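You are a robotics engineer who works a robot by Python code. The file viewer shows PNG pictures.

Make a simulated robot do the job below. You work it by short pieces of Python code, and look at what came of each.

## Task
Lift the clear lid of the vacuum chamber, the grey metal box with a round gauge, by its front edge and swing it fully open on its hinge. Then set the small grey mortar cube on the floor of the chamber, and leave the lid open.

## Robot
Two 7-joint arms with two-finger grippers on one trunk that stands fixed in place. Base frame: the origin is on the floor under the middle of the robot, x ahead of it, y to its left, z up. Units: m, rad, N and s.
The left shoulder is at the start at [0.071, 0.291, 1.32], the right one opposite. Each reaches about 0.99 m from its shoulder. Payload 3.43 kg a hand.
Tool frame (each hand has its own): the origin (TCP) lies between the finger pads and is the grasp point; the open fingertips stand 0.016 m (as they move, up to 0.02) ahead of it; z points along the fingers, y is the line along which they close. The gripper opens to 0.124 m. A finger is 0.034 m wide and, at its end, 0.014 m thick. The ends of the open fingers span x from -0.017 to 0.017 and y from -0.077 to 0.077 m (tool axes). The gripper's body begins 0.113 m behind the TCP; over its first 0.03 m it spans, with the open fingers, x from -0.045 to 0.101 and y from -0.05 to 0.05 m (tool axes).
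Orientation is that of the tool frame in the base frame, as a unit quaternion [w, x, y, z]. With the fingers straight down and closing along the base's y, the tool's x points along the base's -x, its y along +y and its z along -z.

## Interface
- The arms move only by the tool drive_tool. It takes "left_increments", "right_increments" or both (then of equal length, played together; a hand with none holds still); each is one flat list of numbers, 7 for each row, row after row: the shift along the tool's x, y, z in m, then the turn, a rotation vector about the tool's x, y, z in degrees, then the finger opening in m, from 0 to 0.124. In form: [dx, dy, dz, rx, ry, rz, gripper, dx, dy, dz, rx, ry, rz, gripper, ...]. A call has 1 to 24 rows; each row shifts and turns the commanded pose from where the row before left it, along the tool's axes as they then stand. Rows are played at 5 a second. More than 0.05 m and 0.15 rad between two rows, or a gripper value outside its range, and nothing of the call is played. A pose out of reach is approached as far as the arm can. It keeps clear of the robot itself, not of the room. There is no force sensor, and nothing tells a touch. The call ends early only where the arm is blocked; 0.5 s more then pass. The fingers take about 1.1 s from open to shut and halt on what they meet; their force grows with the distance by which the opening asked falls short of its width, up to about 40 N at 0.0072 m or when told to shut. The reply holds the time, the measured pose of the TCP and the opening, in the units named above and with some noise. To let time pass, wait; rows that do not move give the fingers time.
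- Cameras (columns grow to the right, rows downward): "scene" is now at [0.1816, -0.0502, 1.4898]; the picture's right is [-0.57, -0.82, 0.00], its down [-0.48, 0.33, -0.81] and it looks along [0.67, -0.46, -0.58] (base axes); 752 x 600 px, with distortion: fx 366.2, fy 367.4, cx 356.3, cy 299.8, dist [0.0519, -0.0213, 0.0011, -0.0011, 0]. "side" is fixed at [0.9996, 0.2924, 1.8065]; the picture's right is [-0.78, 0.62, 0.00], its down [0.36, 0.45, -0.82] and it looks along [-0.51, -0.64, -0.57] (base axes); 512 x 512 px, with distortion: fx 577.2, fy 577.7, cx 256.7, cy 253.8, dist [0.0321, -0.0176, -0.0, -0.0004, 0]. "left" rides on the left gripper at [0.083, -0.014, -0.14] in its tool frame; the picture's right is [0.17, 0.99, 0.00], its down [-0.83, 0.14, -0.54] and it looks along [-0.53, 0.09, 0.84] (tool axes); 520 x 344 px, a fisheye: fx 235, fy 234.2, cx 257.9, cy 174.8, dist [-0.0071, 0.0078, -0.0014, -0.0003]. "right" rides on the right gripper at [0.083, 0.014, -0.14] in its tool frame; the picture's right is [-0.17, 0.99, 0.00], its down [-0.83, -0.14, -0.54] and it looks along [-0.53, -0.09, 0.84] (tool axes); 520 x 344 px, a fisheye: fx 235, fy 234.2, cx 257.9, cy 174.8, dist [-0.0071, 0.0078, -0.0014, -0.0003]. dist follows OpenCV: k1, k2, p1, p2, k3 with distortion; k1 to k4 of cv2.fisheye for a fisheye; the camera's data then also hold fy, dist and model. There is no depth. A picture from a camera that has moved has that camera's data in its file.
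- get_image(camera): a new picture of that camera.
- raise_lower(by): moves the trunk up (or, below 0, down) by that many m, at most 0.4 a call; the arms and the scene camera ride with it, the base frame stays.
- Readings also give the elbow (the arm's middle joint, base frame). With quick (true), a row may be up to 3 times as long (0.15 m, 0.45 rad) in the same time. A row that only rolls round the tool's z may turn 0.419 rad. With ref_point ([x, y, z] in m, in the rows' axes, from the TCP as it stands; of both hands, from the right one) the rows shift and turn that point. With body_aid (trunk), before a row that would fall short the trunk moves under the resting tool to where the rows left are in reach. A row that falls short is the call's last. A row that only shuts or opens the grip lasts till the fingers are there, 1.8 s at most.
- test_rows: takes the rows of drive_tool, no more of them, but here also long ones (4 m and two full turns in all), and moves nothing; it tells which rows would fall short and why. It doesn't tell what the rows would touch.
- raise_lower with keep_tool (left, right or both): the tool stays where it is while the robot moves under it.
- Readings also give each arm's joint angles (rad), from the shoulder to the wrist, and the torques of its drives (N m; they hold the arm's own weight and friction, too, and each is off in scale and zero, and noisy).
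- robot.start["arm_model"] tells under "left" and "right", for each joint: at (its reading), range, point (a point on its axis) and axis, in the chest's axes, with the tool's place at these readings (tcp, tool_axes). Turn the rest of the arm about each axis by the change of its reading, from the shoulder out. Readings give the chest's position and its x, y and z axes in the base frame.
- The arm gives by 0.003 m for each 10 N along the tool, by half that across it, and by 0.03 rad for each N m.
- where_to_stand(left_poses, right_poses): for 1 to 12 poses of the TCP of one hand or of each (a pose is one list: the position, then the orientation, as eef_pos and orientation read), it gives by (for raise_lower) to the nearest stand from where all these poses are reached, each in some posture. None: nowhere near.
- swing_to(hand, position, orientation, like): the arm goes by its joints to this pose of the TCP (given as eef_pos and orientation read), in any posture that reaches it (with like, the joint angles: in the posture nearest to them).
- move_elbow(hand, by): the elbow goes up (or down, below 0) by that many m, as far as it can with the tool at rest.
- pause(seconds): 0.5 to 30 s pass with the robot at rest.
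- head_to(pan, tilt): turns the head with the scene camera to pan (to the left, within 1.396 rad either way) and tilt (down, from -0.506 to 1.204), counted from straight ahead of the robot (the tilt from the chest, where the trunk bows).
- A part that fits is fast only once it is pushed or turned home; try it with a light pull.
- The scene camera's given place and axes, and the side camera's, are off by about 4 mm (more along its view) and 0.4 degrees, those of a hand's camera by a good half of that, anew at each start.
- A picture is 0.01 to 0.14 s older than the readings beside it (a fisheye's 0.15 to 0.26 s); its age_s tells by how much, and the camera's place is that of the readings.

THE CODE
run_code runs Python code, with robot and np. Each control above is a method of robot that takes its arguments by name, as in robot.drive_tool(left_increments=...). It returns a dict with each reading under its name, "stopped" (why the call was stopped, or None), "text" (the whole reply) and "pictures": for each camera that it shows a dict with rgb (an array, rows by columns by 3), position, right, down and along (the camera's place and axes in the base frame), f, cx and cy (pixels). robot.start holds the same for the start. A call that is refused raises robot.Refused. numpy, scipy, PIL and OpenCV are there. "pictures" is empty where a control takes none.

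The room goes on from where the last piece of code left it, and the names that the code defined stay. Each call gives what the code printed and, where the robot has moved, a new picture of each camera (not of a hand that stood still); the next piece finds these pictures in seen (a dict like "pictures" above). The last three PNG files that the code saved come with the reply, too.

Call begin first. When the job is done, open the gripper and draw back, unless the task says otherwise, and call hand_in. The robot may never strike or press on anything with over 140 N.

Request:
begin()

```text
The code runs in /workdir/runs/start0.
time: 0.0
left_eef_pos: [0.5105, 0.0288, 1.4416]
left_orientation: [0.0, 0.0, 1.0, 0.0]
left_finger_gap: 0.1237
left_joint angles: [2.913, -0.047, -2.34, 0.97, 1.422, 2.011, -1.035]
left_joint torques: [22.11, 4.93, 3.99, -6.97, -0.18, -0.1, 0.08]
left_elbow: [0.3264, 0.2496, 1.6076]
right_eef_pos: [0.2413, -0.2586, 1.5429]
right_orientation: [0.0, 0.0, 1.0, 0.0]
right_finger_gap: 0.124
right_joint angles: [0.606, 2.56, 0.648, 1.792, 0.904, 2.011, -1.501]
right_joint torques: [4.4, 5.62, 2.94, -5.39, -0.01, 0.05, -0.07]
right_elbow: [0.0413, -0.486, 1.6527]
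trunk travel left (down, up): [-0.474, 0.116]
chest position: [0.0532, 0.0001, 1.3283]
chest axes: [[0.9032, 0.0, -0.4291], [0.0, 1.0, 0.0], [0.4291, 0.0, 0.9032]]
head pan, tilt: [-0.6, 0.62]
at 0 s; pictures: scene, right, left, side
```

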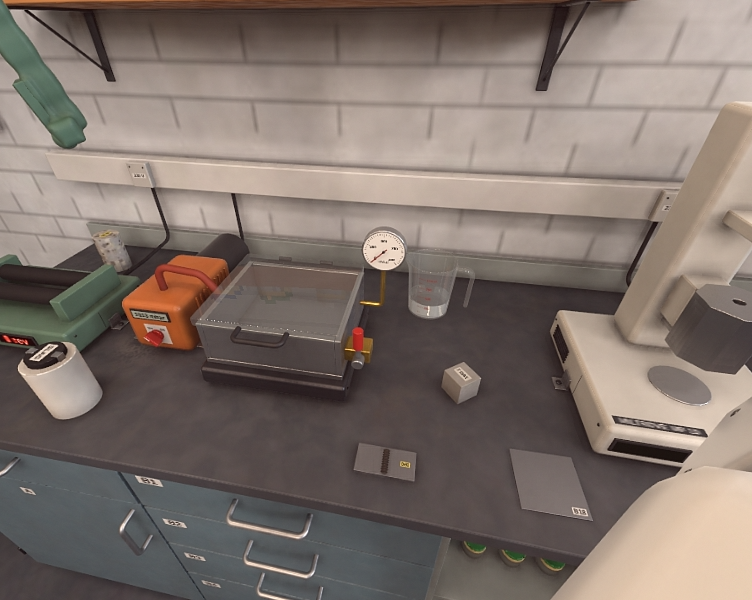

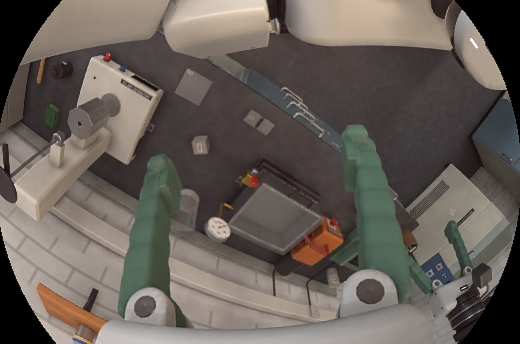

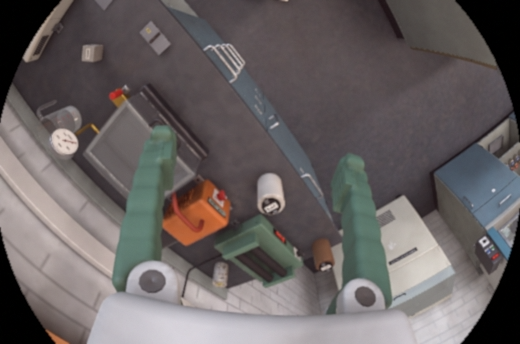

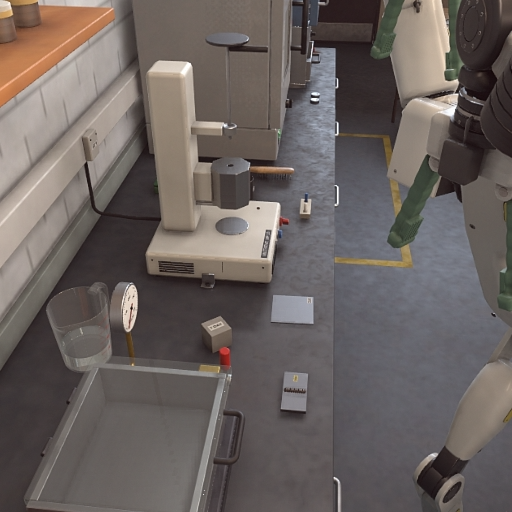

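```python
import cv2, json
from PIL import Image
st=robot.start
for k,v in st.items():
    if k!='pictures': print(k, v)
for k,p in st['pictures'].items():
    print(k,{a:b for a,b in p.items() if a!='rgb'})
def crop(p,x0,y0,x1,y1,s,name):
    im=p['rgb'][y0:y1,x0:x1]
    im=cv2.resize(im,None,fx=s,fy=s,interpolation=cv2.INTER_CUBIC)
    Image.fromarray(im).save(name)
P0=st['pictures']
crop(P0['scene'],170,210,510,430,4,'a.png')
crop(P0['side'],0,270,330,512,4,'b.png')
```

```text
stopped None
text time: 0.0
left_eef_pos: [0.5105, 0.0288, 1.4416]
left_orientation: [0.0, 0.0, 1.0, 0.0]
left_finger_gap: 0.1237
left_joint angles: [2.913, -0.047, -2.34, 0.97, 1.422, 2.011, -1.035]
left_joint torques: [22.11, 4.93, 3.99, -6.97, -0.18, -0.1, 0.08]
left_elbow: [0.3264, 0.2496, 1.6076]
right_eef_pos: [0.2413, -0.2586, 1.5429]
right_orientation: [0.0, 0.0, 1.0, 0.0]
right_finger_gap: 0.124
right_joint angles: [0.606, 2.56, 0.648, 1.792, 0.904, 2.011, -1.501]
right_joint torques: [4.4, 5.62, 2.94, -5.39, -0.01, 0.05, -0.07]
right_elbow: [0.0413, -0.486, 1.6527]
trunk travel left (down, up): [-0.474, 0.116]
chest position: [0.0532, 0.0001, 1.3283]
chest axes: [[0.9032, 0.0, -0.4291], [0.0, 1.0, 0.0], [0.4291, 0.0, 0.9032]]
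head pan, tilt: [-0.6, 0.62]
time 0.0
left_eef_pos [0.5105, 0.0288, 1.4416]
left_orientation [0.0, 0.0, 1.0, 0.0]
left_finger_gap 0.1237
left_joint angles [2.913, -0.047, -2.34, 0.97, 1.422, 2.011, -1.035]
left_joint torques [22.11, 4.93, 3.99, -6.97, -0.18, -0.1, 0.08]
left_elbow [0.3264, 0.2496, 1.6076]
right_eef_pos [0.2413, -0.2586, 1.5429]
right_orientation [0.0, 0.0, 1.0, 0.0]
right_finger_gap 0.124
right_joint angles [0.606, 2.56, 0.648, 1.792, 0.904, 2.011, -1.501]
right_joint torques [4.4, 5.62, 2.94, -5.39, -0.01, 0.05, -0.07]
right_elbow [0.0413, -0.486, 1.6527]
trunk travel left (down, up) [-0.474, 0.116]
chest position [0.0532, 0.0001, 1.3283]
chest axes [[0.9032, 0.0, -0.4291], [0.0, 1.0, 0.0], [0.4291, 0.0, 0.9032]]
head pan, tilt [-0.6, 0.62]
arm_model {'left': {'at': [2.91365, -0.04782, -2.34066, 0.9704, 1.42332, 2.00992, -1.03585], 'range': [[-1.15192, 2.96706], [-0.40143, 2.56563], [-2.56563, 2.56563], [0.03491, 2.51327], [-1.46608, 1.46608], [-2.00713, 2.00713], [-3.00197, 3.00197]], 'point': [[0.02, 0.216, 0.0], [0.02, 0.291, 0.0], [0.046, 0.2854, 0.1123], [0.1284, 0.2495, 0.3683], [0.3093, 0.0912, 0.5054], [0.2612, 0.0287, 0.5204], [0.2848, 0.0287, 0.4707]], 'axis': [[0.0, -1.0, 0.0], [-0.9741, 0.0, 0.2259], [-0.2256, 0.0478, -0.973], [0.707, 0.6952, -0.1298], [0.1925, -0.3658, -0.9106], [0.7771, -0.5098, 0.3691], [-0.429, 0.0, 0.9033]], 'slides': [False, False, False, False, False, False, False], 'tcp': [0.3663, 0.0287, 0.2991], 'tool_axes': [[-0.9033, 0.0, -0.429], [0.0, 1.0, 0.0], [0.429, 0.0, -0.9033]]}, 'right': {'at': [0.60615, 2.56005, 0.64839, 1.7928, 0.90338, 2.00992, -1.50151], 'range': [[-1.15192, 2.96706], [-0.40143, 2.56563], [-2.56563, 2.56563], [0.03491, 2.51327], [-1.46608, 1.46608], [-2.00713, 2.00713], [-3.00197, 3.00197]], 'point':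 [[0.02, -0.2161, 0.0], [0.02, -0.291, 0.0], [-0.035, -0.3544, 0.0793], [-0.1482, -0.4862, 0.2876], [-0.006, -0.3312, 0.4676], [-0.0253, -0.2588, 0.4963], [-0.0017, -0.2587, 0.4466]], 'axis': [[0.0, -1.0, 0.0], [-0.8218, 0.0, -0.5697], [-0.4761, -0.5494, 0.6867], [-0.7458, 0.666, 0.0158], [-0.3618, -0.4248, 0.8298], [-0.901, -0.0693, -0.4283], [0.4293, 0.0007, -0.9032]], 'slides': [False, False, False, False, False, False, False], 'tcp': [0.0799, -0.2586, 0.275], 'tool_axes': [[-0.9032, -0.0001, -0.4293], [-0.0004, 1.0, 0.0006], [0.4293, 0.0007, -0.9032]]}}
scene {'position': array([ 0.1816, -0.0502,  1.4898]), 'right': array([-0.5655, -0.8247,  0.    ]), 'down': array([-0.4788,  0.3283, -0.8142]), 'along': array([ 0.6715, -0.4605, -0.5805]), 'f': 366.2, 'cx': 356.3, 'cy': 299.8, 'fy': 367.4, 'dist': array([ 0.0519, -0.0213,  0.0011, -0.0011,  0.    ]), 'model': 'radial', 'age_s': 0.022}
right {'position': array([ 0.1605, -0.2437,  1.6822]), 'right': array([1.67e-01, 9.86e-01, 2.00e-04]), 'down': array([ 0.8303, -0.1409,  0.5392]), 'along': array([ 0.5317, -0.0899, -0.8422]), 'f': 235.0, 'cx': 257.9, 'cy': 174.8, 'fy': 234.2, 'dist': array([-0.0071,  0.0078, -0.0014, -0.0003]), 'model': 'fisheye', 'age_s': 0.206}
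left {'position': array([0.4293, 0.0156, 1.5816]), 'right': array([-1.657e-01,  9.862e-01, -2.000e-04]), 'down': array([0.8306, 0.1396, 0.539 ]), 'along': array([ 0.5316,  0.0892, -0.8423]), 'f': 235.0, 'cx': 257.9, 'cy': 174.8, 'fy': 234.2, 'dist': array([-0.0071,  0.0078, -0.0014, -0.0003]), 'model': 'fisheye', 'age_s': 0.212}
side {'position': array([0.9996, 0.2924, 1.8065]), 'right': array([-0.7819,  0.6235,  0.    ]), 'down': array([ 0.3581,  0.4491, -0.8186]), 'along': array([-0.5104, -0.64  , -0.5744]), 'f': 577.2, 'cx': 256.7, 'cy': 253.8, 'fy': 577.7, 'dist': array([ 0.0321, -0.0176, -0.    , -0.0004,  0.    ]), 'model': 'radial', 'age_s': 0.035}
at 0 s; pictures: a.png, b.png
```

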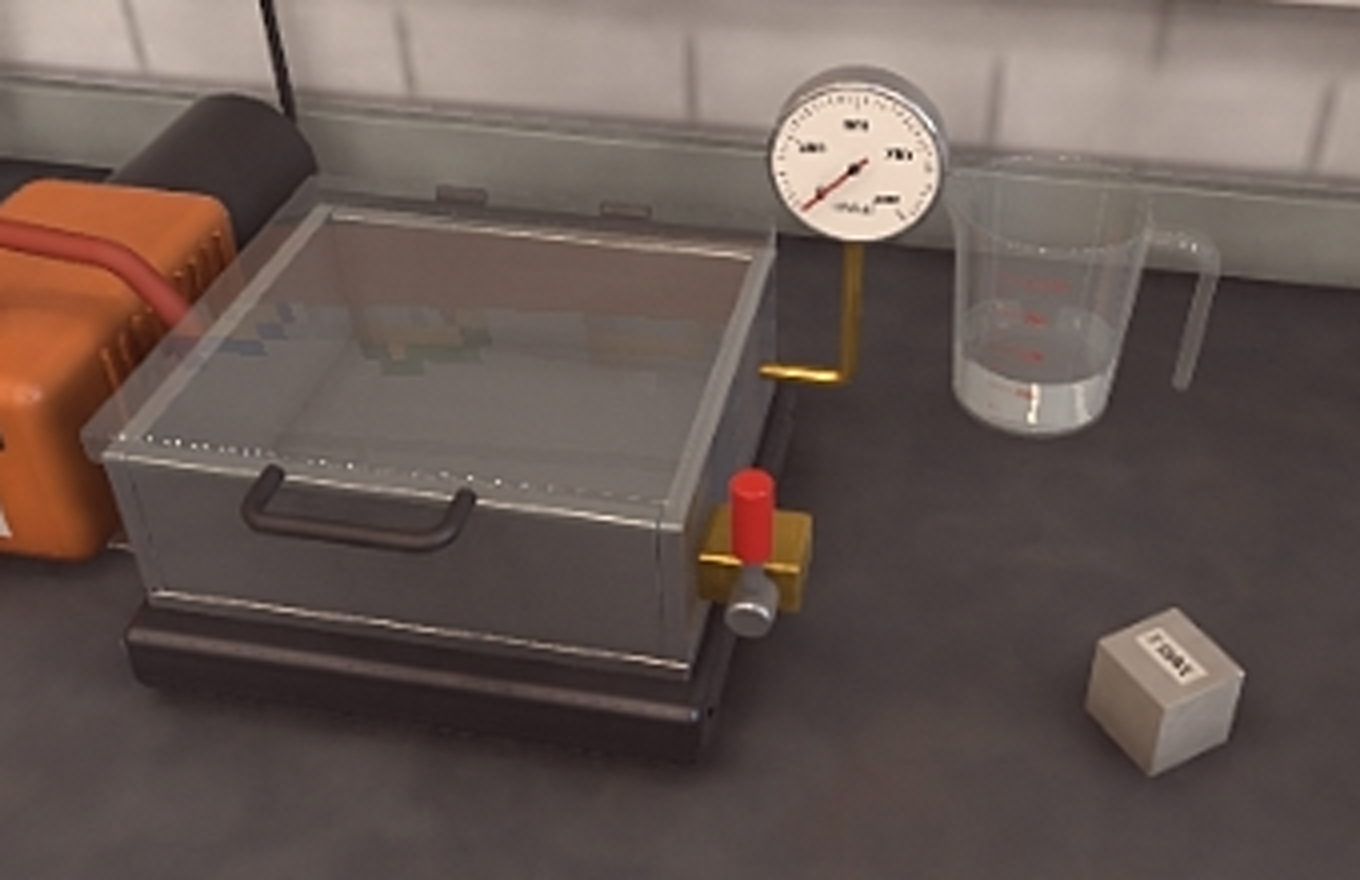

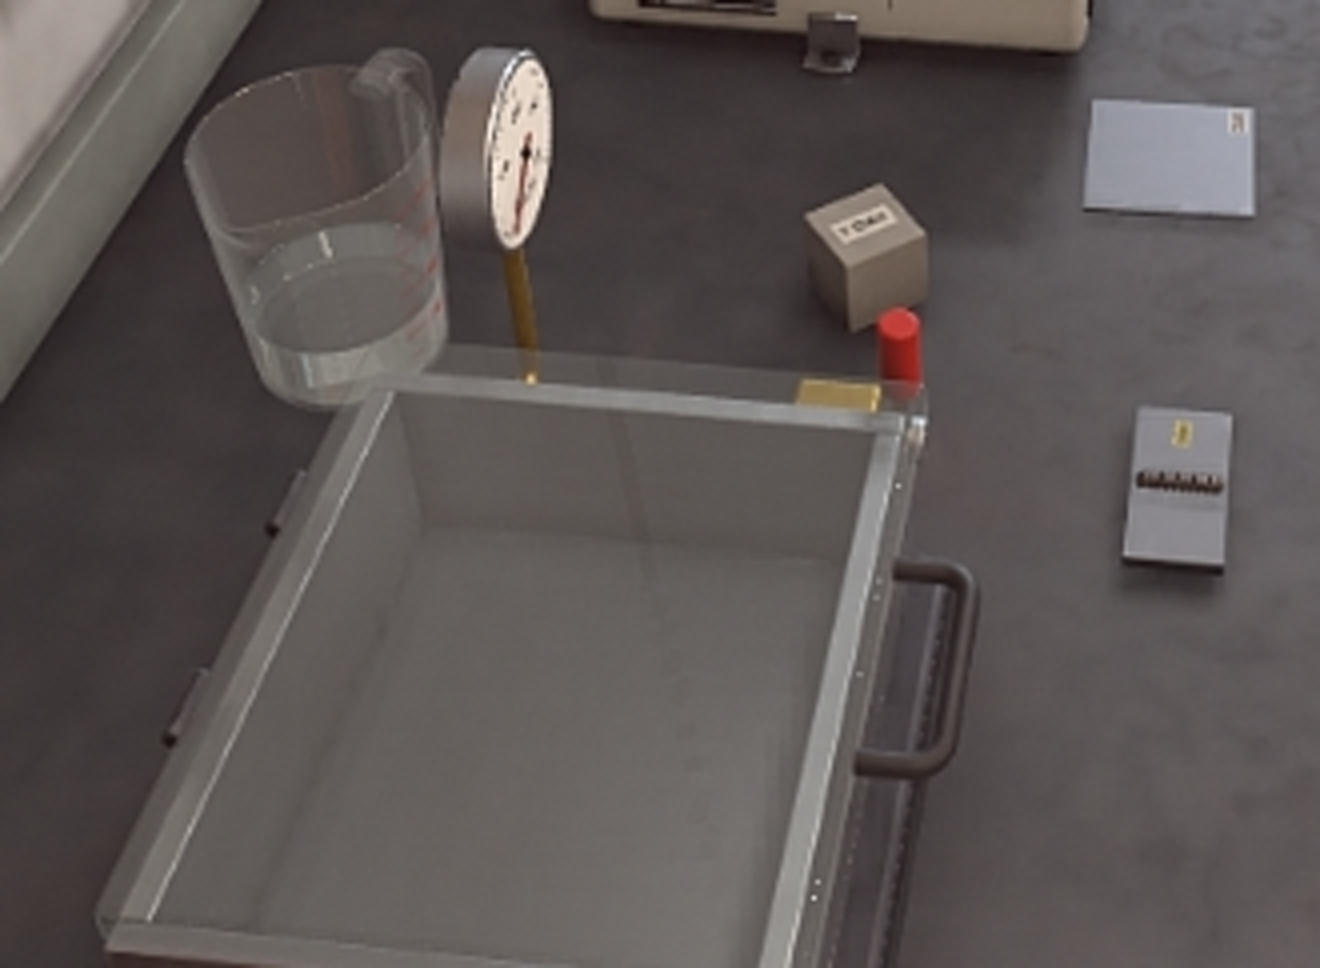

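```python
from scipy.spatial.transform import Rotation as Rot
def K_(p): return np.array([[p['f'],0,p['cx']],[0,p.get('fy',p['f']),p['cy']],[0,0,1.]])
def Rc(p): return np.stack([p['right'],p['down'],p['along']],1)
def ray(p,u,v):
    pt=np.array([[[u,v]]],float)
    if p['model']=='fisheye':
        n=cv2.fisheye.undistortPoints(pt,K_(p),np.array(p['dist'],float))[0,0]
    else:
        n=cv2.undistortPoints(pt,K_(p),np.array(p['dist'],float))[0,0]
    d=Rc(p)@np.array([n[0],n[1],1.]); return np.array(p['position'],float),d/np.linalg.norm(d)
def proj(p,X):
    X=np.atleast_2d(np.array(X,float)); c=(X-p['position'])@Rc(p)
    if p['model']=='fisheye':
        r=np.hypot(c[:,0],c[:,1]); th=np.arctan2(r,c[:,2]); k=p['dist']
        td=th*(1+k[0]*th**2+k[1]*th**4+k[2]*th**6+k[3]*th**8)
        return np.stack([p['f']*td*c[:,0]/r+p['cx'],p['fy']*td*c[:,1]/r+p['cy']],1)
    o,_=cv2.projectPoints(c.reshape(-1,1,3),np.zeros(3),np.zeros(3),K_(p),np.array(p['dist'],float))
    return o[:,0]
def tri(*obs):
    A=np.zeros((3,3));b=np.zeros(3);rs=[]
    for p,u,v in obs:
        o,d=ray(p,u,v);M=np.eye(3)-np.outer(d,d);A+=M;b+=M@o;rs.append((o,M))
    X=np.linalg.solve(A,b)
    return X,[round(float(np.linalg.norm(M@(X-o))),4) for o,M in rs]
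def onz(p,u,v,z):
    o,d=ray(p,u,v);return o+d*(z-o[2])/d[2]
np.set_printoptions(precision=4,suppress=True,linewidth=150)
S=lambda u,v:(P0['scene'],170+(u+.5)/4-.5,210+(v+.5)/4-.5)
D=lambda u,v:(P0['side'],0+(u+.5)/4-.5,270+(v+.5)/4-.5)
pts={'handle R root':(S(466,496),D(895,570)),
'handle L root':(S(274,472),D(858,762)),
'handle R corner':(S(440,540),D(965,577)),
'handle L corner':(S(254,517),D(938,762)),
'red top':(S(752,483),D(899,322)),
'gauge c':(S(857,168),D(526,151)),
'rim inner back R':(S(745,260),D(395,393)),
'rim inner back L':(S(333,221),D(152,920)),
'rim outer front R':(S(682,527),D(905,418)),
'cube top a':(S(1175,607),D(806,213)),
'cube top b':(S(1245,673),D(882,184)),
'cube top c':(S(1165,710),D(926,235)),
'cube top d':(S(1099,640),D(848,266)),
'hinge R':(S(626,209),D(288,500)),
'hinge L':(S(462,194),D(187,708)),
}
T={}
for k,v in pts.items():
    T[k],e=tri(*v);print(k,T[k],e)
```

```text
handle R root [ 0.6576 -0.2249  1.0642] [0.0024, 0.0024]
handle L root [ 0.7206 -0.1612  1.0648] [0.0025, 0.0025]
handle R corner [ 0.638  -0.2038  1.0645] [0.002, 0.002]
handle L corner [ 0.6972 -0.1436  1.0639] [0.0028, 0.0028]
red top [ 0.5814 -0.3258  1.077 ] [0.0018, 0.0018]
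gauge c [ 0.6849 -0.4601  1.1432] [0.0025, 0.0025]
rim inner back R [ 0.7674 -0.4497  1.0527] [0.0015, 0.0015]
rim inner back L [ 0.946  -0.2751  1.0488] [0.0025, 0.0025]
rim outer front R [ 0.599  -0.2996  1.0508] [0.0028, 0.0028]
cube top a [ 0.5007 -0.5311  0.9532] [0.0022, 0.0022]
cube top b [ 0.4526 -0.5269  0.951 ] [0.0024, 0.0024]
cube top c [ 0.4583 -0.4777  0.9509] [0.0023, 0.0023]
cube top d [ 0.5064 -0.483   0.9525] [0.0025, 0.0025]
hinge R [ 0.8326 -0.41    1.0667] [0.0027, 0.0027]
hinge L [ 0.9041 -0.3401  1.0652] [0.0032, 0.0032]
at 0 s; pictures: none, as the robot has not moved
```

```python
r=robot.head_to(pan=-0.5,tilt=0.15)
Pup=robot.get_image(camera='scene')['pictures']['scene']
Image.fromarray(cv2.resize(Pup['rgb'],None,fx=2,fy=2,interpolation=cv2.INTER_CUBIC)).save('a.png')
crop(P0['side'],0,0,256,400,3,'b.png')
crop(P0['scene'],350,215,420,285,12,'c.png')
print({a:b for a,b in Pup.items() if a!='rgb'})
```

```text
{'position': array([ 0.1908, -0.045 ,  1.5334]), 'right': array([-0.4788, -0.8779,  0.    ]), 'down': array([-0.1324,  0.0722, -0.9886]), 'along': array([ 0.8679, -0.4734, -0.1508]), 'f': 366.2, 'cx': 356.3, 'cy': 299.8, 'fy': 367.4, 'dist': array([ 0.0519, -0.0213,  0.0011, -0.0011,  0.    ]), 'model': 'radial', 'age_s': 0.031}
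at 1 s; pictures: scene, side, a.png, b.png, c.png
```

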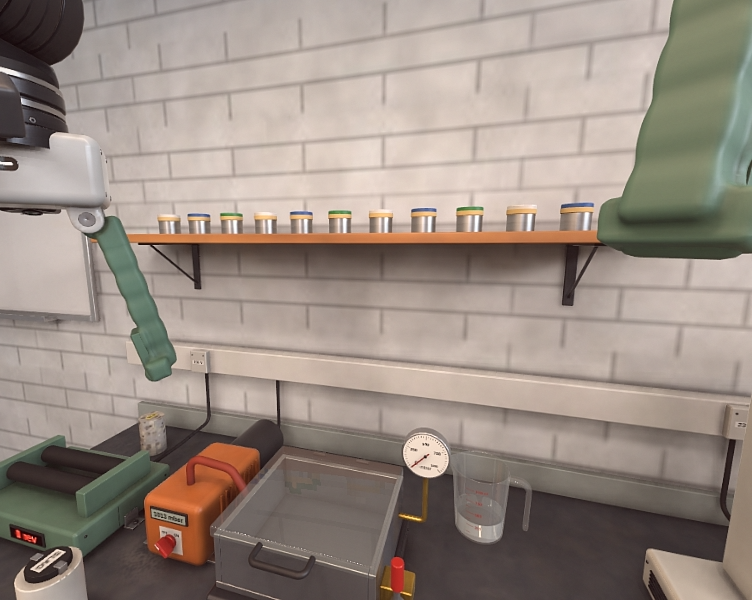

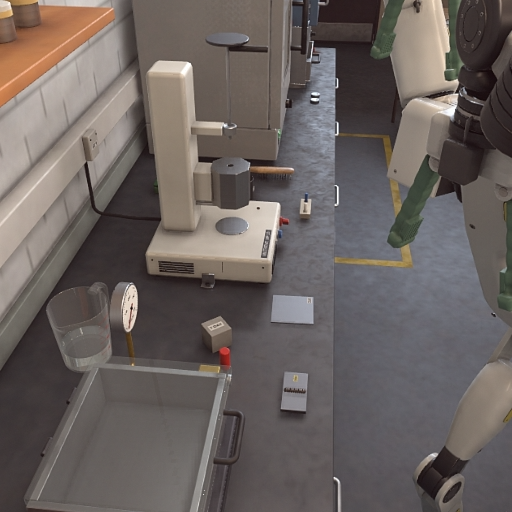

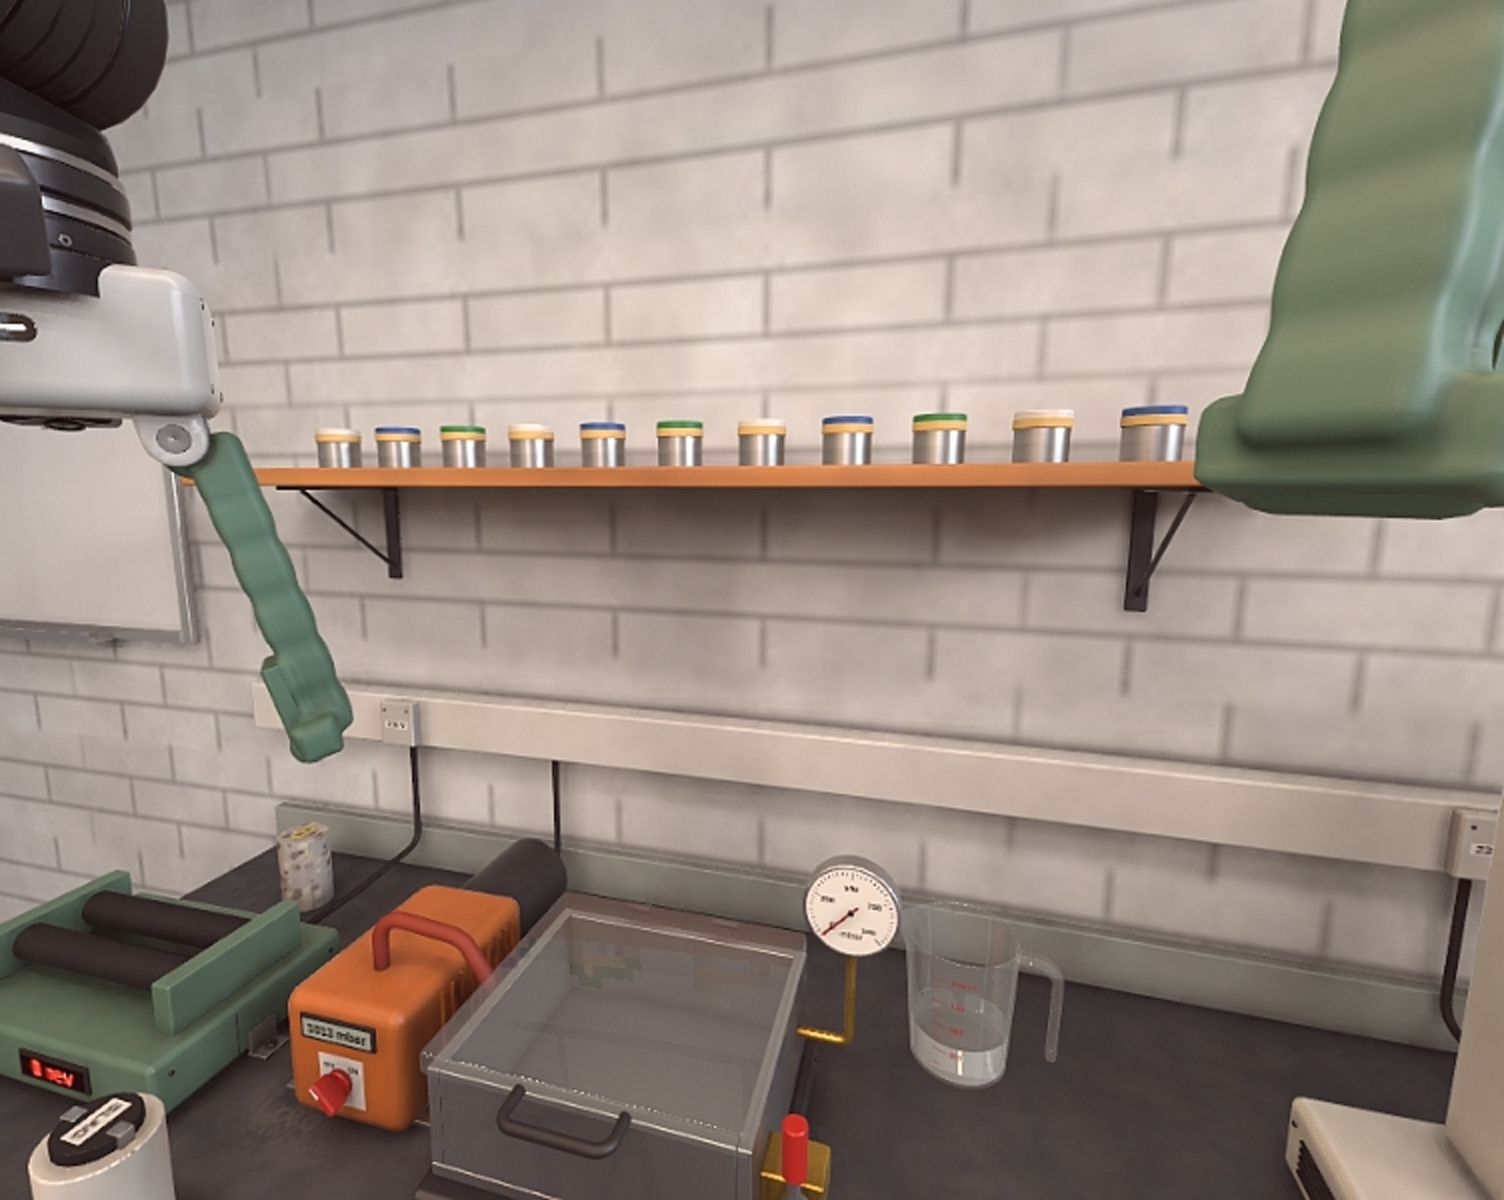

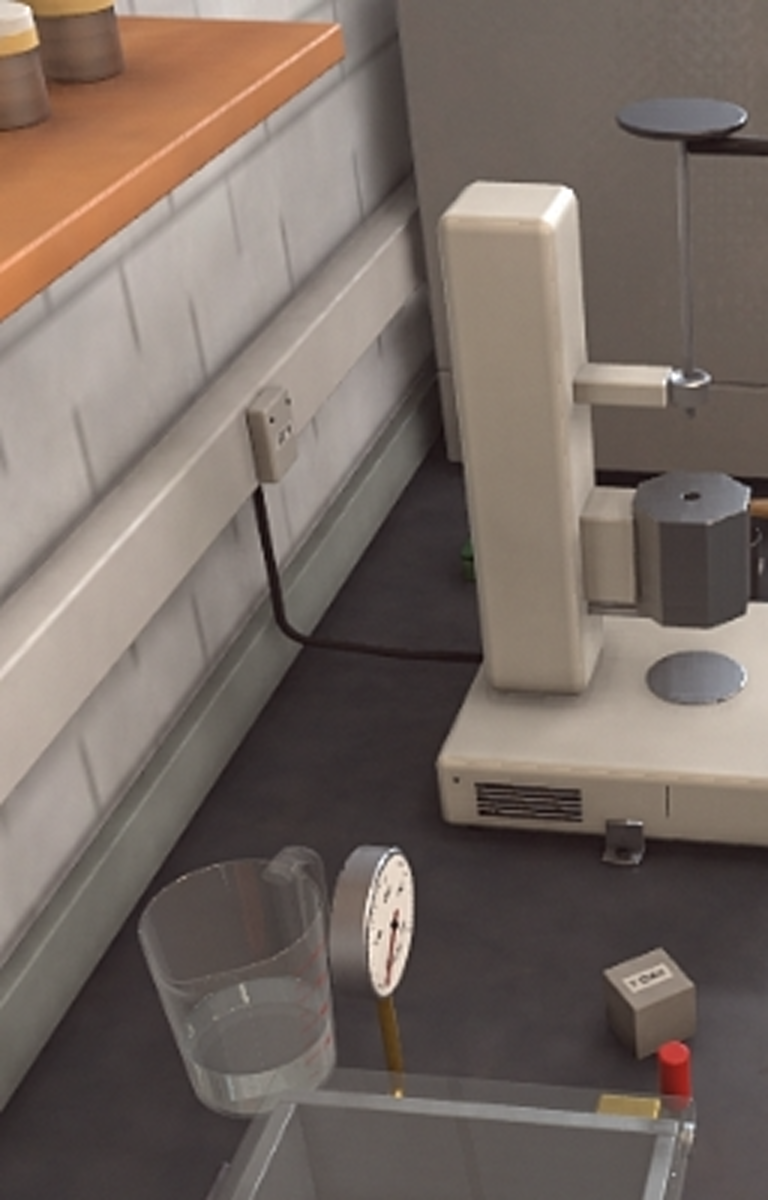

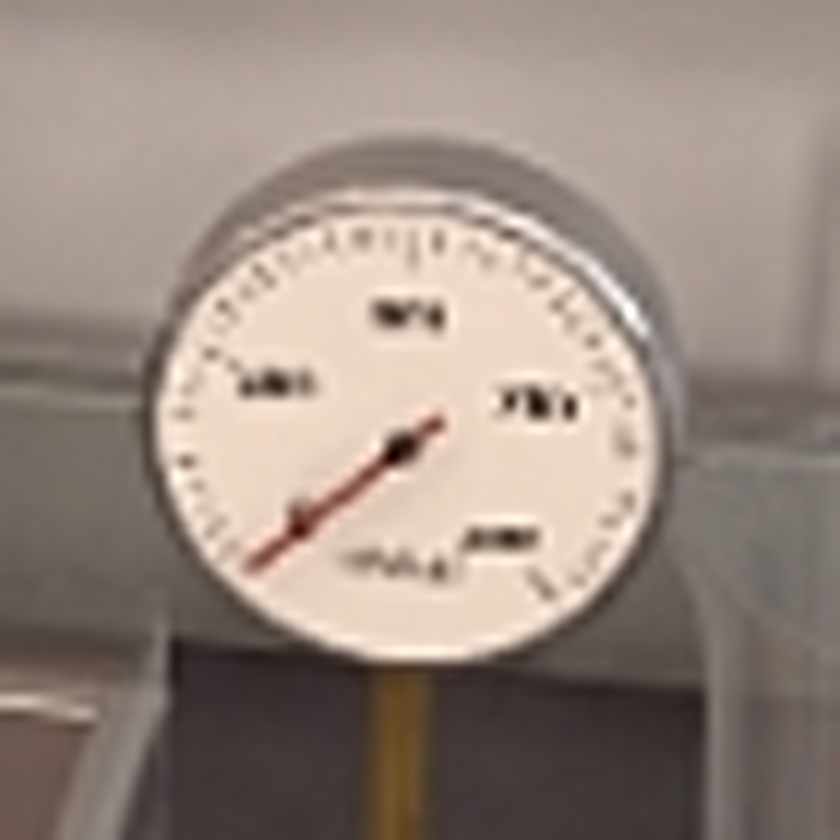

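```python
def plane_line(p,a,b):
    o,d1=ray(p,*a);_,d2=ray(p,*b);n=np.cross(d1,d2);return o,n/np.linalg.norm(n)
def hit(p,uv,pl):
    o,d=ray(p,*uv);return o+d*((pl[0]-o)@pl[1])/(d@pl[1])
pl=plane_line(P0['side'],(0,320/3),(343/3,57/3))
for uv in [(300/2,485/2),(760/2,486/2),(1150/2,487/2)]: print('shelf low edge',hit(Pup,uv,pl))
pl=plane_line(P0['side'],(0,675/3),(400/3,225/3))
for uv in [(500/2,708/2),(900/2,748/2),(1400/2,800/2)]: print('trunking top edge',hit(Pup,uv,pl))
pl=plane_line(P0['side'],(0,1112/3),(430/3,450/3))
for uv in [(1100/2,1003/2),(1400/2,1045/2)]: print('backsplash foot',hit(Pup,uv,pl))
pl=plane_line(P0['side'],(334,100),(333,470))
for uv in [(100,461),(400,520),(560,551)]: print('bench edge',hit(P0['scene'],uv,pl))
print(tri(S(1150,776),D(850,331)))
print('floor back R',tri(S(742,380),D(425,527)))
print('floor back L',tri(S(355,337),D(250,940)))
```

```text
shelf low edge [ 1.2391 -0.0431  1.5346]
shelf low edge [ 0.8301 -0.4486  1.5348]
shelf low edge [ 0.585  -0.6964  1.5327]
trunking top edge [ 1.2771 -0.2758  1.2079]
trunking top edge [ 0.8705 -0.6899  1.2033]
trunking top edge [ 0.5083 -1.0543  1.2024]
backsplash foot [ 0.7234 -0.908   0.8725]
backsplash foot [ 0.4945 -1.1024  0.9059]
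bench edge [0.7159 0.1008 0.9082]
bench edge [ 0.3619 -0.2536  0.8979]
bench edge [ 0.2058 -0.4109  0.9029]
(array([ 0.4823, -0.5185,  0.8562]), [0.0024, 0.0024])
floor back R (array([ 0.7681, -0.4474,  0.9683]), [0.0023, 0.0023])
floor back L (array([ 0.9157, -0.2737,  0.9927]), [0.0074, 0.0074])
at 1 s; pictures: none, as the robot has not moved
```

```python
from scipy.optimize import least_squares
E=np.array([1,-1,0])/2**.5; L=np.array([1,1,0])/2**.5; U=np.array([0,0,1.])
B=np.stack([E,L,U],1)
def b2w(d,l,z): return B@np.array([d,l,z])
def w2b(X): return B.T@np.array(X)
AM=st['arm_model']
def q2R(q): return Rot.from_quat([q[1],q[2],q[3],q[0]]).as_matrix()
def R2q(R):
    q=Rot.from_matrix(R).as_quat();return [float(q[3]),float(q[0]),float(q[1]),float(q[2])]
last=r
def chest(rd=None):
    rd=rd or last
    return np.array(rd['chest position']),np.array(rd['chest axes']).T
def fk(hand,q,ch=None,allp=False):
    m=AM[hand];cp,cR=ch or chest()
    R=np.eye(3);t=np.zeros(3);ps=[];ax=[]
    for i in range(7):
        a=np.array(m['axis'][i]);a=a/np.linalg.norm(a);p=np.array(m['point'][i])
        ps.append(cp+cR@(R@p+t));ax.append(cR@R@a)
        Ri=Rot.from_rotvec(a*(q[i]-m['at'][i])).as_matrix()
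        t=R@(p-Ri@p)+t;R=R@Ri
    P=cp+cR@(R@np.array(m['tcp'])+t);Rt=cR@R@np.array(m['tool_axes']).T
    return (P,Rt,ps,ax) if allp else (P,Rt)
def ik(hand,P,R,q0,ch=None,w=0.002):
    rg=np.array(AM[hand]['range']);q0=np.clip(q0,rg[:,0]+.02,rg[:,1]-.02)
    def f(q):
        p,r_=fk(hand,q,ch);return np.r_[p-P,0.3*Rot.from_matrix(r_@R.T).as_rotvec(),w*(q-q0)]
    s=least_squares(f,q0,bounds=(rg[:,0]+.01,rg[:,1]-.01));return s.x,np.linalg.norm(s.fun[:6])
print(fk('right',st['right_joint angles']),fk('left',st['left_joint angles']))
Hc=np.array([0.879,0.349,1.066]);RAD=0.284
def gpose(th,pitch,yaw,sgn):
    P=b2w(Hc[0]-RAD*np.cos(np.radians(th)),Hc[1],Hc[2]+RAD*np.sin(np.radians(th)))
    z=E*np.cos(np.radians(yaw))+L*np.sin(np.radians(yaw));y=U*sgn;x=np.cross(y,z)
    R=Rot.from_rotvec(L*np.radians(pitch)).as_matrix()@np.stack([x,y,z],1)
    return P,R
rng=np.random.default_rng(0)
for yaw in (0,15):
  for sgn in (1,-1):
    print('yaw',yaw,'sgn',sgn)
    q=np.array([0.8,0.3,0,1.5,0,0,0]);best=[]
    for k in range(6):
        qq,e=ik('right',*gpose(0,10,yaw,sgn),q+rng.normal(0,.6,7))
        if e<1e-3: print('  ',qq,fk('right',qq,allp=True)[2][3]);best.append(qq)
    if best:
        q=best[0]
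        for th in range(0,121,15):
            q,e=ik('right',*gpose(th,10+th*0.3,yaw,sgn),q);print(th,q,round(e,4),fk('right',q,allp=True)[2][3])
```

```text
(array([ 0.2436, -0.2588,  1.5426]), array([[-1.    ,  0.0004,  0.0006],
       [ 0.0004,  1.    ,  0.0003],
       [-0.0006,  0.0003, -1.    ]])) (array([0.5127, 0.0292, 1.4413]), array([[-1.    , -0.0022, -0.0006],
       [-0.0022,  1.    , -0.0001],
       [ 0.0006, -0.0001, -1.    ]]))
yaw 0 sgn 1
yaw 0 sgn -1
yaw 15 sgn 1
   [ 0.6719 -0.3914 -0.5319  1.7486  1.1985 -0.211   0.994 ] [ 0.1773 -0.129   0.9856]
   [ 0.6723 -0.3914 -0.5322  1.7484  1.1992 -0.2112  0.994 ] [ 0.1774 -0.129   0.9856]
   [ 0.672  -0.3914 -0.5319  1.7486  1.1987 -0.2111  0.994 ] [ 0.1773 -0.129   0.9856]
   [ 0.6722 -0.3914 -0.532   1.7483  1.1989 -0.211   0.9941] [ 0.1774 -0.129   0.9856]
   [ 0.6724 -0.3911 -0.5324  1.7482  1.1995 -0.2112  0.9943] [ 0.1774 -0.1291  0.9856]
   [ 0.6721 -0.3914 -0.5319  1.7485  1.1987 -0.2111  0.994 ] [ 0.1773 -0.129   0.9856]
0 [ 0.6756 -0.3861 -0.5381  1.7472  1.2068 -0.2151  0.9969] 0.0 [ 0.1786 -0.1307  0.9852]
15 [ 0.8789 -0.3914 -0.5726  1.8305  1.4561 -0.3992  0.7694] 0.001 [ 0.2429 -0.128   1.0146]
30 [ 1.0235 -0.3914 -0.4533  1.8627  1.4561 -0.5364  0.6484] 0.0307 [ 0.2873 -0.131   1.0425]
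45 [ 1.2271 -0.3914 -0.281   1.7703  1.4561 -0.6647  0.5701] 0.0479 [ 0.3417 -0.1358  1.0919]
60 [ 1.483  -0.3914 -0.0597  1.5561  1.4561 -0.7479  0.5075] 0.0462 [ 0.3935 -0.1423  1.1675]
75 [ 1.785  -0.3914  0.2368  1.2434  1.4561 -0.7208  0.4347] 0.0194 [ 0.4275 -0.151   1.2686]
90 [ 1.9762 -0.2675  0.3556  0.8963  1.3805 -0.7682  0.5555] 0.0 [ 0.4462 -0.1999  1.3355]
105 [ 2.1605 -0.0697  0.3647  0.3463  1.0503 -0.7963  0.9747] 0.0001 [ 0.4475 -0.2755  1.4054]
120 [ 2.1443  0.1691 -0.2381  0.1735  0.0098 -1.0666  2.1291] 0.0163 [ 0.4446 -0.3481  1.3999]
yaw 15 sgn -1
   [ 0.6719 -0.3913 -0.5319  1.7484  1.1985 -0.2108 -2.147 ] [ 0.1773 -0.129   0.9855]
   [ 0.6721 -0.391  -0.5323  1.7484  1.1991 -0.2112 -2.1471] [ 0.1773 -0.1291  0.9855]
   [ 0.6724 -0.3905 -0.5328  1.7482  1.1998 -0.2115 -2.1468] [ 0.1775 -0.1293  0.9855]
   [ 0.6718 -0.3913 -0.5319  1.7486  1.1986 -0.2109 -2.1473] [ 0.1773 -0.129   0.9856]
0 [ 0.6754 -0.3861 -0.538   1.7473  1.2065 -0.215  -2.1446] 0.0 [ 0.1785 -0.1307  0.9851]
15 [ 0.8787 -0.3914 -0.5726  1.8306  1.4561 -0.3991 -2.3722] 0.0009 [ 0.2428 -0.128   1.0146]
30 [ 1.0233 -0.3914 -0.4533  1.8629  1.4561 -0.5363 -2.4933] 0.0307 [ 0.2873 -0.131   1.0424]
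45 [ 1.2269 -0.3914 -0.281   1.7706  1.4561 -0.6646 -2.5716] 0.0478 [ 0.3417 -0.1358  1.0918]
60 [ 1.4827 -0.3914 -0.0598  1.5565  1.4561 -0.7479 -2.6343] 0.0462 [ 0.3934 -0.1423  1.1674]
75 [ 1.7847 -0.3914  0.2367  1.2439  1.4561 -0.7208 -2.707 ] 0.0194 [ 0.4275 -0.151   1.2685]
90 [ 1.976  -0.2675  0.3555  0.8969  1.3808 -0.7684 -2.5865] 0.0 [ 0.4462 -0.1999  1.3354]
105 [ 2.1602 -0.07    0.3657  0.3473  1.0511 -0.7958 -2.1683] 0.0001 [ 0.4475 -0.2754  1.4053]
120 [ 2.1443  0.1691 -0.238   0.1735  0.0099 -1.0667 -1.0126] 0.0163 [ 0.4446 -0.3481  1.3999]
at 1 s; pictures: none, as the robot has not moved
```

```python
def margin(hand,q):
    rg=np.array(AM[hand]['range']);return float(np.min(np.minimum(q-rg[:,0],rg[:,1]-q)))
def ikc(hand,P,R,q0,ch=None):
    rg=np.array(AM[hand]['range']);q0=np.clip(q0,rg[:,0]+.02,rg[:,1]-.02)
    def f(q):
        p,r_=fk(hand,q,ch);m=np.minimum(q-rg[:,0],rg[:,1]-q)
        return np.r_[p-P,0.3*Rot.from_matrix(r_@R.T).as_rotvec(),0.001*(q-q0),0.01*np.maximum(0,0.4-m)]
    s=least_squares(f,q0,bounds=(rg[:,0]+.01,rg[:,1]-.01));return s.x,np.linalg.norm(s.fun[:6])
for yaw,p0,k in [(30,0,.3),(40,0,.3),(45,0,.5),(45,0,.7),(60,0,.7),(60,0,1.)]:
    print('yaw',yaw,p0,k)
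    q=np.array([0.67,-0.2,-0.5,1.7,0.8,0,1.0])
    for th in range(0,121,20):
        q,e=ikc('right',*gpose(th,p0+th*k,yaw,1),q);a=fk('right',q,allp=True)[2]
        print(th,q.round(2),round(e,4),round(margin('right',q),2),'elbow',w2b(a[3]).round(2),'wrist',w2b(a[5]).round(2))
```

```text
yaw 30 0 0.3
0 [ 0.65 -0.02 -0.73  1.87  1.07 -0.34  1.24] 0.0 0.38 elbow [ 0.31 -0.06  0.95] wrist [0.38 0.23 1.07]
20 [ 0.79 -0.16 -0.62  2.03  1.19 -0.6   0.9 ] 0.0001 0.24 elbow [0.31 0.01 0.97] wrist [0.4  0.23 1.19]
40 [ 1.07 -0.31 -0.39  2.01  1.34 -0.82  0.56] 0.0003 0.09 elbow [0.33 0.1  1.04] wrist [0.45 0.23 1.29]
60 [ 1.38 -0.32 -0.13  1.82  1.43 -0.99  0.41] 0.0004 0.03 elbow [0.39 0.15 1.13] wrist [0.54 0.23 1.38]
80 [ 1.53  0.07 -0.29  1.55  1.08 -1.38  1.09] 0.0 0.38 elbow [0.52 0.08 1.17] wrist [0.64 0.23 1.43]
100 [ 1.67 -0.01  0.09  1.21  0.65 -1.24  1.22] 0.0 0.39 elbow [0.52 0.11 1.22] wrist [0.74 0.23 1.45]
120 [ 1.89  0.07  0.32  0.67  0.38 -1.01  1.35] 0.0 0.48 elbow [0.55 0.09 1.3 ] wrist [0.85 0.23 1.44]
yaw 40 0 0.3
0 [ 0.52 -0.   -0.54  1.98  0.68 -0.4   1.31] 0.0 0.4 elbow [ 0.28 -0.1   0.94] wrist [0.41 0.19 1.07]
20 [ 0.76 -0.01 -0.59  2.12  0.96 -0.78  1.12] 0.0 0.39 elbow [ 0.34 -0.04  0.96] wrist [0.43 0.19 1.18]
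40 [ 1.04 -0.08 -0.44  2.1   1.18 -1.09  0.86] 0.0002 0.29 elbow [0.39 0.05 1.02] wrist [0.48 0.19 1.29]
60 [ 1.28 -0.   -0.3   1.92  1.07 -1.35  1.  ] 0.0 0.4 elbow [0.47 0.07 1.09] wrist [0.56 0.19 1.37]
80 [ 1.43 -0.05  0.08  1.67  0.39 -1.38  1.39] 0.0 0.35 elbow [0.48 0.1  1.13] wrist [0.66 0.19 1.42]
100 [ 1.62 -0.02  0.32  1.3   0.1  -1.29  1.52] 0.0 0.39 elbow [0.52 0.1  1.2 ] wrist [0.77 0.19 1.44]
120 [ 1.83  0.12  0.46  0.75  0.02 -1.06  1.51] 0.0 0.52 elbow [0.57 0.07 1.28] wrist [0.87 0.19 1.42]
yaw 45 0 0.5
0 [ 0.49  0.01 -0.45  2.01  0.49 -0.44  1.38] 0.0 0.41 elbow [ 0.28 -0.12  0.94] wrist [0.42 0.18 1.07]
20 [ 0.73 -0.   -0.48  2.17  0.74 -0.91  1.27] 0.0 0.35 elbow [ 0.34 -0.05  0.96] wrist [0.44 0.18 1.19]
40 [ 1.1   0.15 -0.51  2.12  0.98 -1.36  1.34] 0.0 0.4 elbow [ 0.47 -0.    1.03] wrist [0.5  0.18 1.31]
60 [ 1.34 -0.02 -0.17  1.88  0.97 -1.57  1.12] 0.0 0.39 elbow [0.47 0.08 1.11] wrist [0.59 0.18 1.4 ]
80 [ 1.61 -0.1   0.17  1.5   0.87 -1.58  1.02] 0.0 0.31 elbow [0.49 0.13 1.2 ] wrist [0.7  0.18 1.46]
100 [ 1.87 -0.03  0.5   1.01  0.55 -1.44  1.17] 0.0 0.37 elbow [0.53 0.12 1.29] wrist [0.82 0.18 1.48]
120 [ 2.13  0.28  0.55  0.18 -0.   -1.09  1.69] 0.0208 0.15 elbow [0.6  0.01 1.39] wrist [0.91 0.17 1.45]
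yaw 45 0 0.7
0 [ 0.49  0.01 -0.45  2.01  0.49 -0.44  1.38] 0.0 0.41 elbow [ 0.28 -0.12  0.94] wrist [0.42 0.18 1.07]
20 [ 0.77 -0.   -0.49  2.17  0.82 -0.98  1.26] 0.0 0.34 elbow [ 0.35 -0.04  0.96] wrist [0.44 0.18 1.21]
40 [ 1.16  0.19 -0.5   2.1   0.89 -1.51  1.54] 0.0 0.41 elbow [ 0.49 -0.    1.05] wrist [0.51 0.18 1.33]
60 [ 1.39 -0.02 -0.07  1.83  0.65 -1.73  1.49] 0.0001 0.28 elbow [0.48 0.09 1.12] wrist [0.61 0.18 1.43]
80 [ 1.69 -0.05  0.24  1.38  0.57 -1.75  1.45] 0.0001 0.25 elbow [0.51 0.12 1.23] wrist [0.73 0.18 1.49]
100 [ 2.06  0.1   0.54  0.6   0.35 -1.52  1.58] 0.0 0.49 elbow [0.56 0.07 1.36] wrist [0.87 0.18 1.51]
120 [ 2.14  0.3   0.63  0.18 -0.   -1.3   1.94] 0.0713 0.14 elbow [0.6  0.   1.39] wrist [0.92 0.15 1.46]
yaw 60 0 0.7
0 [ 0.52  0.27 -0.39  2.04  0.13 -0.46  1.8 ] 0.0 0.48 elbow [ 0.36 -0.18  0.95] wrist [0.47 0.14 1.07]
20 [ 0.73  0.28 -0.25  2.19 -0.22 -0.91  2.28] 0.0 0.33 elbow [ 0.42 -0.13  0.97] wrist [0.49 0.14 1.19]
40 [ 1.14 -0.11  0.36  2.05 -1.46 -1.16  2.99] 0.0072 0.01 elbow [0.43 0.06 1.04] wrist [0.55 0.14 1.3 ]
60 [ 1.43 -0.13  0.54  1.7  -1.46 -1.27  2.99] 0.0423 0.01 elbow [0.47 0.11 1.13] wrist [0.64 0.16 1.37]
80 [ 1.87 -0.21  1.11  1.31 -1.09 -1.75  2.37] 0.0002 0.19 elbow [0.49 0.15 1.28] wrist [0.76 0.14 1.45]
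100 [ 1.97  0.16  0.87  0.65 -0.63 -1.47  2.26] 0.0 0.53 elbow [0.58 0.05 1.32] wrist [0.89 0.14 1.46]
120 [ 2.1   0.33  0.93  0.18 -0.   -1.24  1.8 ] 0.0573 0.14 elbow [ 0.61 -0.01  1.37] wrist [0.94 0.12 1.42]
yaw 60 0 1.0
0 [ 0.52  0.27 -0.39  2.04  0.13 -0.46  1.8 ] 0.0 0.48 elbow [ 0.36 -0.18  0.95] wrist [0.47 0.14 1.07]
20 [ 0.76  0.26 -0.19  2.19 -0.41 -0.97  2.49] 0.0 0.32 elbow [ 0.42 -0.12  0.97] wrist [0.5  0.14 1.21]
40 [ 1.18 -0.25  0.47  1.99 -1.46 -1.26  2.99] 0.0354 0.01 elbow [0.39 0.1  1.06] wrist [0.56 0.16 1.3 ]
60 [ 1.99 -0.39  1.45  1.45 -1.44 -2.    2.54] 0.0308 0.01 elbow [0.43 0.19 1.31] wrist [0.71 0.15 1.42]
80 [ 1.95 -0.14  1.14  1.12 -0.83 -1.88  2.5 ] 0.0002 0.13 elbow [0.51 0.13 1.31] wrist [0.81 0.14 1.47]
100 [ 2.16  0.31  0.94  0.18 -0.   -1.47  2.09] 0.0187 0.15 elbow [ 0.6  -0.01  1.39] wrist [0.93 0.13 1.46]
120 [ 2.09  0.36  1.08  0.18 -0.   -1.43  2.29] 0.1081 0.14 elbow [ 0.62 -0.02  1.36] wrist [0.95 0.1  1.4 ]
at 1 s; pictures: none, as the robot has not moved
```

```python
def pose(hand,rd=None):
    rd=rd or last
    return np.array(rd[hand+'_eef_pos']),q2R(rd[hand+'_orientation'])
def interp(a,b,ds=0.03,da=0.1):
    (p0,R0),(p1,R1)=a,b
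    rv=Rot.from_matrix(R0.T@R1).as_rotvec()
    n=max(1,int(np.ceil(max(np.linalg.norm(p1-p0)/ds,np.linalg.norm(rv)/da))))
    return [(p0+(p1-p0)*i/n,R0@Rot.from_rotvec(rv*i/n).as_matrix()) for i in range(1,n+1)]
def mkrows(a,ps,g):
    rows=[];p,R=a
    for i,(p1,R1) in enumerate(ps):
        gi=g[i] if hasattr(g,'__len__') else g
        rows.append([float(x) for x in np.r_[R.T@(p1-p),np.degrees(Rot.from_matrix(R.T@R1).as_rotvec()),gi]]);p,R=p1,R1
    return rows
def show(hand,rd=None):
    rd=rd or last
    p,R=pose(hand,rd)
    print(hand,'t',rd['time'],'pos',p,'b',w2b(p),'z',w2b(R[:,2]).round(3),'y',w2b(R[:,1]).round(3),'gap',rd[hand+'_finger_gap'],'stopped',rd['stopped'])
    print('   q',rd[hand+'_joint angles'],'tau',rd[hand+'_joint torques'],'elbow b',w2b(rd[hand+'_elbow']).round(3),'chest',rd['chest position'])
def play(hand,rows,**kw):
    global last
    for i in range(0,len(rows),24):
        last=robot.drive_tool(**{hand+'_increments':sum(rows[i:i+24],[])},**kw)
        if last['stopped']: print('STOP',last['text']);return False
    return True
def go(hand,P,R=None,g=None,ds=0.03,da=0.1,**kw):
    a=pose(hand);R=a[1] if R is None else R
    ok=play(hand,mkrows(a,interp(a,(np.array(P,float),R),ds,da),g),**kw);show(hand);return ok
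def test(hand,ps,g=0.05,a=None):
    a=a or pose(hand)
    t=robot.test_rows(**{hand+'_increments':sum(mkrows(a,ps,g),[])});print(t['text']);return t
last=robot.head_to(pan=-0.45,tilt=0.55)
Rd=pose('left')[1]
test('left',interp(pose('left'),(np.array([0.48,0.36,1.30]),Rd),0.04))
```

```text
left hand would fall short: row 1, 2, 3, 4, 5, 6, 7, 8, 9, 10 (row 1: joint 1, 5 at its end (1 is at the shoulder); short by 0.023 m and 0.0 rad; another posture of the arm reaches the last pose; with body_aid the robot looks for a place from which the rows are in reach)
at 3 s; pictures: scene, side
```

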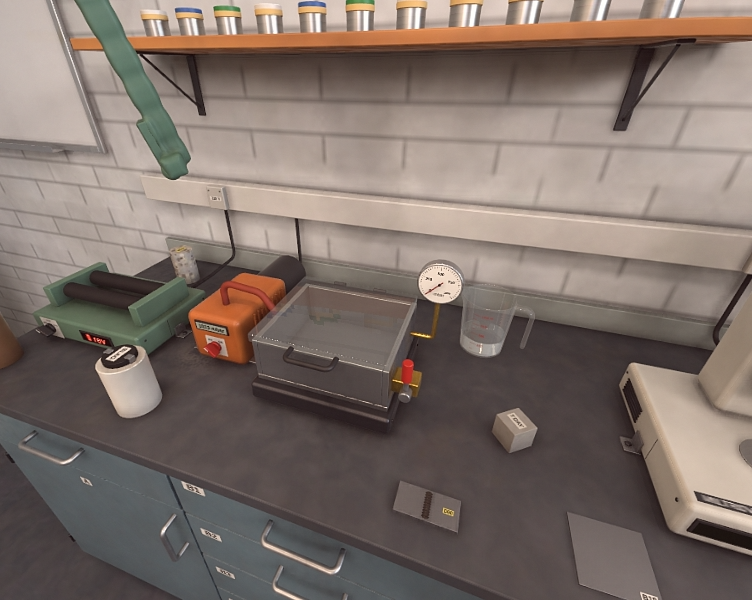

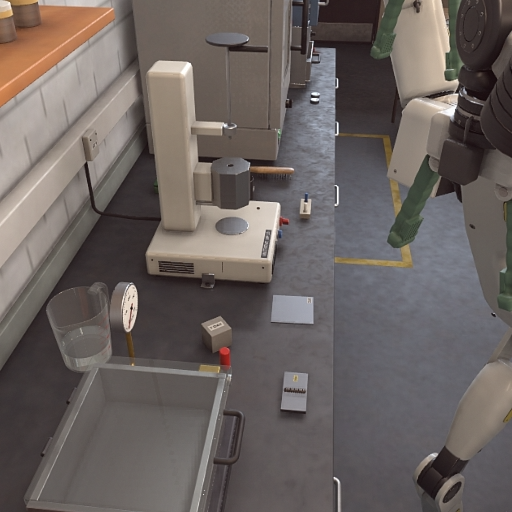

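```python
def frame(z,x):
    z=np.array(z,float);z/=np.linalg.norm(z);x=np.array(x,float);x=x-z*(x@z);x/=np.linalg.norm(x)
    return np.stack([x,np.cross(z,x),z],1)
PL=b2w(0.42,0.68,1.25);RL=frame(b2w(0.65,-0.75,0.1),U)
print(PL)
for k in range(5):
    q,e=ikc('left',PL,RL,np.array([0.8,0.5,0,1.5,0,0,0])+rng.normal(0,.5,7));a=fk('left',q,allp=True)[2]
    print(q.round(2),round(e,4),round(margin('left',q),2),w2b(a[3]),w2b(a[5]))
```

```text
[0.7778 0.1838 1.25  ]
[ 1.87  0.33 -1.47  0.3   0.04  1.68 -1.64] 0.0011 0.27 [0.0409 0.5846 1.2674] [0.2595 0.8632 1.2256]
[ 1.9   0.07  1.63  0.23  0.08 -1.96  1.39] 0.0003 0.05 [0.0694 0.5668 1.2745] [0.2602 0.8639 1.2255]
[ 1.87  0.33 -1.47  0.3   0.03  1.68 -1.65] 0.0011 0.27 [0.0408 0.5847 1.268 ] [0.2595 0.8632 1.2256]
[ 1.9   0.07  1.64  0.24  0.05 -1.96  1.42] 0.0003 0.04 [0.071  0.5656 1.2735] [0.2602 0.8639 1.2255]
[ 1.87  0.33 -1.47  0.3   0.01  1.68 -1.66] 0.0011 0.27 [0.0406 0.585  1.2686] [0.2595 0.8632 1.2256]
at 3 s; pictures: none, as the robot has not moved
```

```python
PL=b2w(0.28,0.60,1.30);RL=frame(b2w(0.95,-0.3,0.0),U)
q,e=ikc('left',PL,RL,np.array([1.4,0.5,-1.2,1.2,0,1.0,-1.0]));a=fk('left',q,allp=True)[2]
print(PL,q.round(2),round(e,4),round(margin('left',q),2),w2b(a[3]),w2b(a[5]))
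if e<0.002:
    try:
        last=robot.swing_to(hand='left',position=PL.tolist(),orientation=R2q(RL),like=q.tolist());show('left');show('right')
    except robot.Refused as ex: print('refused',ex)
```

```text
[0.6223 0.2263 1.3   ] [ 1.62  1.24 -1.12  1.97 -0.15  0.39 -1.67] 0.0 0.55 [-0.3028  0.6102  1.2736] [0.0464 0.6738 1.3   ]
left t 7.1 pos [0.6218 0.2277 1.2995] b [0.2787 0.6007 1.2995] z [ 0.955 -0.298  0.001] y [-0.298 -0.955  0.002] gap 0.1237 stopped None
   q [1.74, 1.257, -1.272, 1.967, -0.089, 0.389, -1.637] tau [17.71, 2.42, 10.77, 0.89, 2.25, 0.04, 0.07] elbow b [-0.303  0.609  1.286] chest [0.0534, 0.0005, 1.3273]
right t 7.1 pos [ 0.2411 -0.2587  1.543 ] b [ 0.3534 -0.0124  1.543 ] z [-0.001  0.001 -1.   ] y [-0.707  0.707  0.002] gap 0.124 stopped None
   q [0.609, 2.557, 0.658, 1.785, 0.881, 2.014, -1.515] tau [3.95, 6.02, 2.57, -4.97, 0.1, 0.01, 0.03] elbow b [ 0.376 -0.312  1.648] chest [0.0534, 0.0005, 1.3273]
at 7 s; pictures: scene, left, side
```

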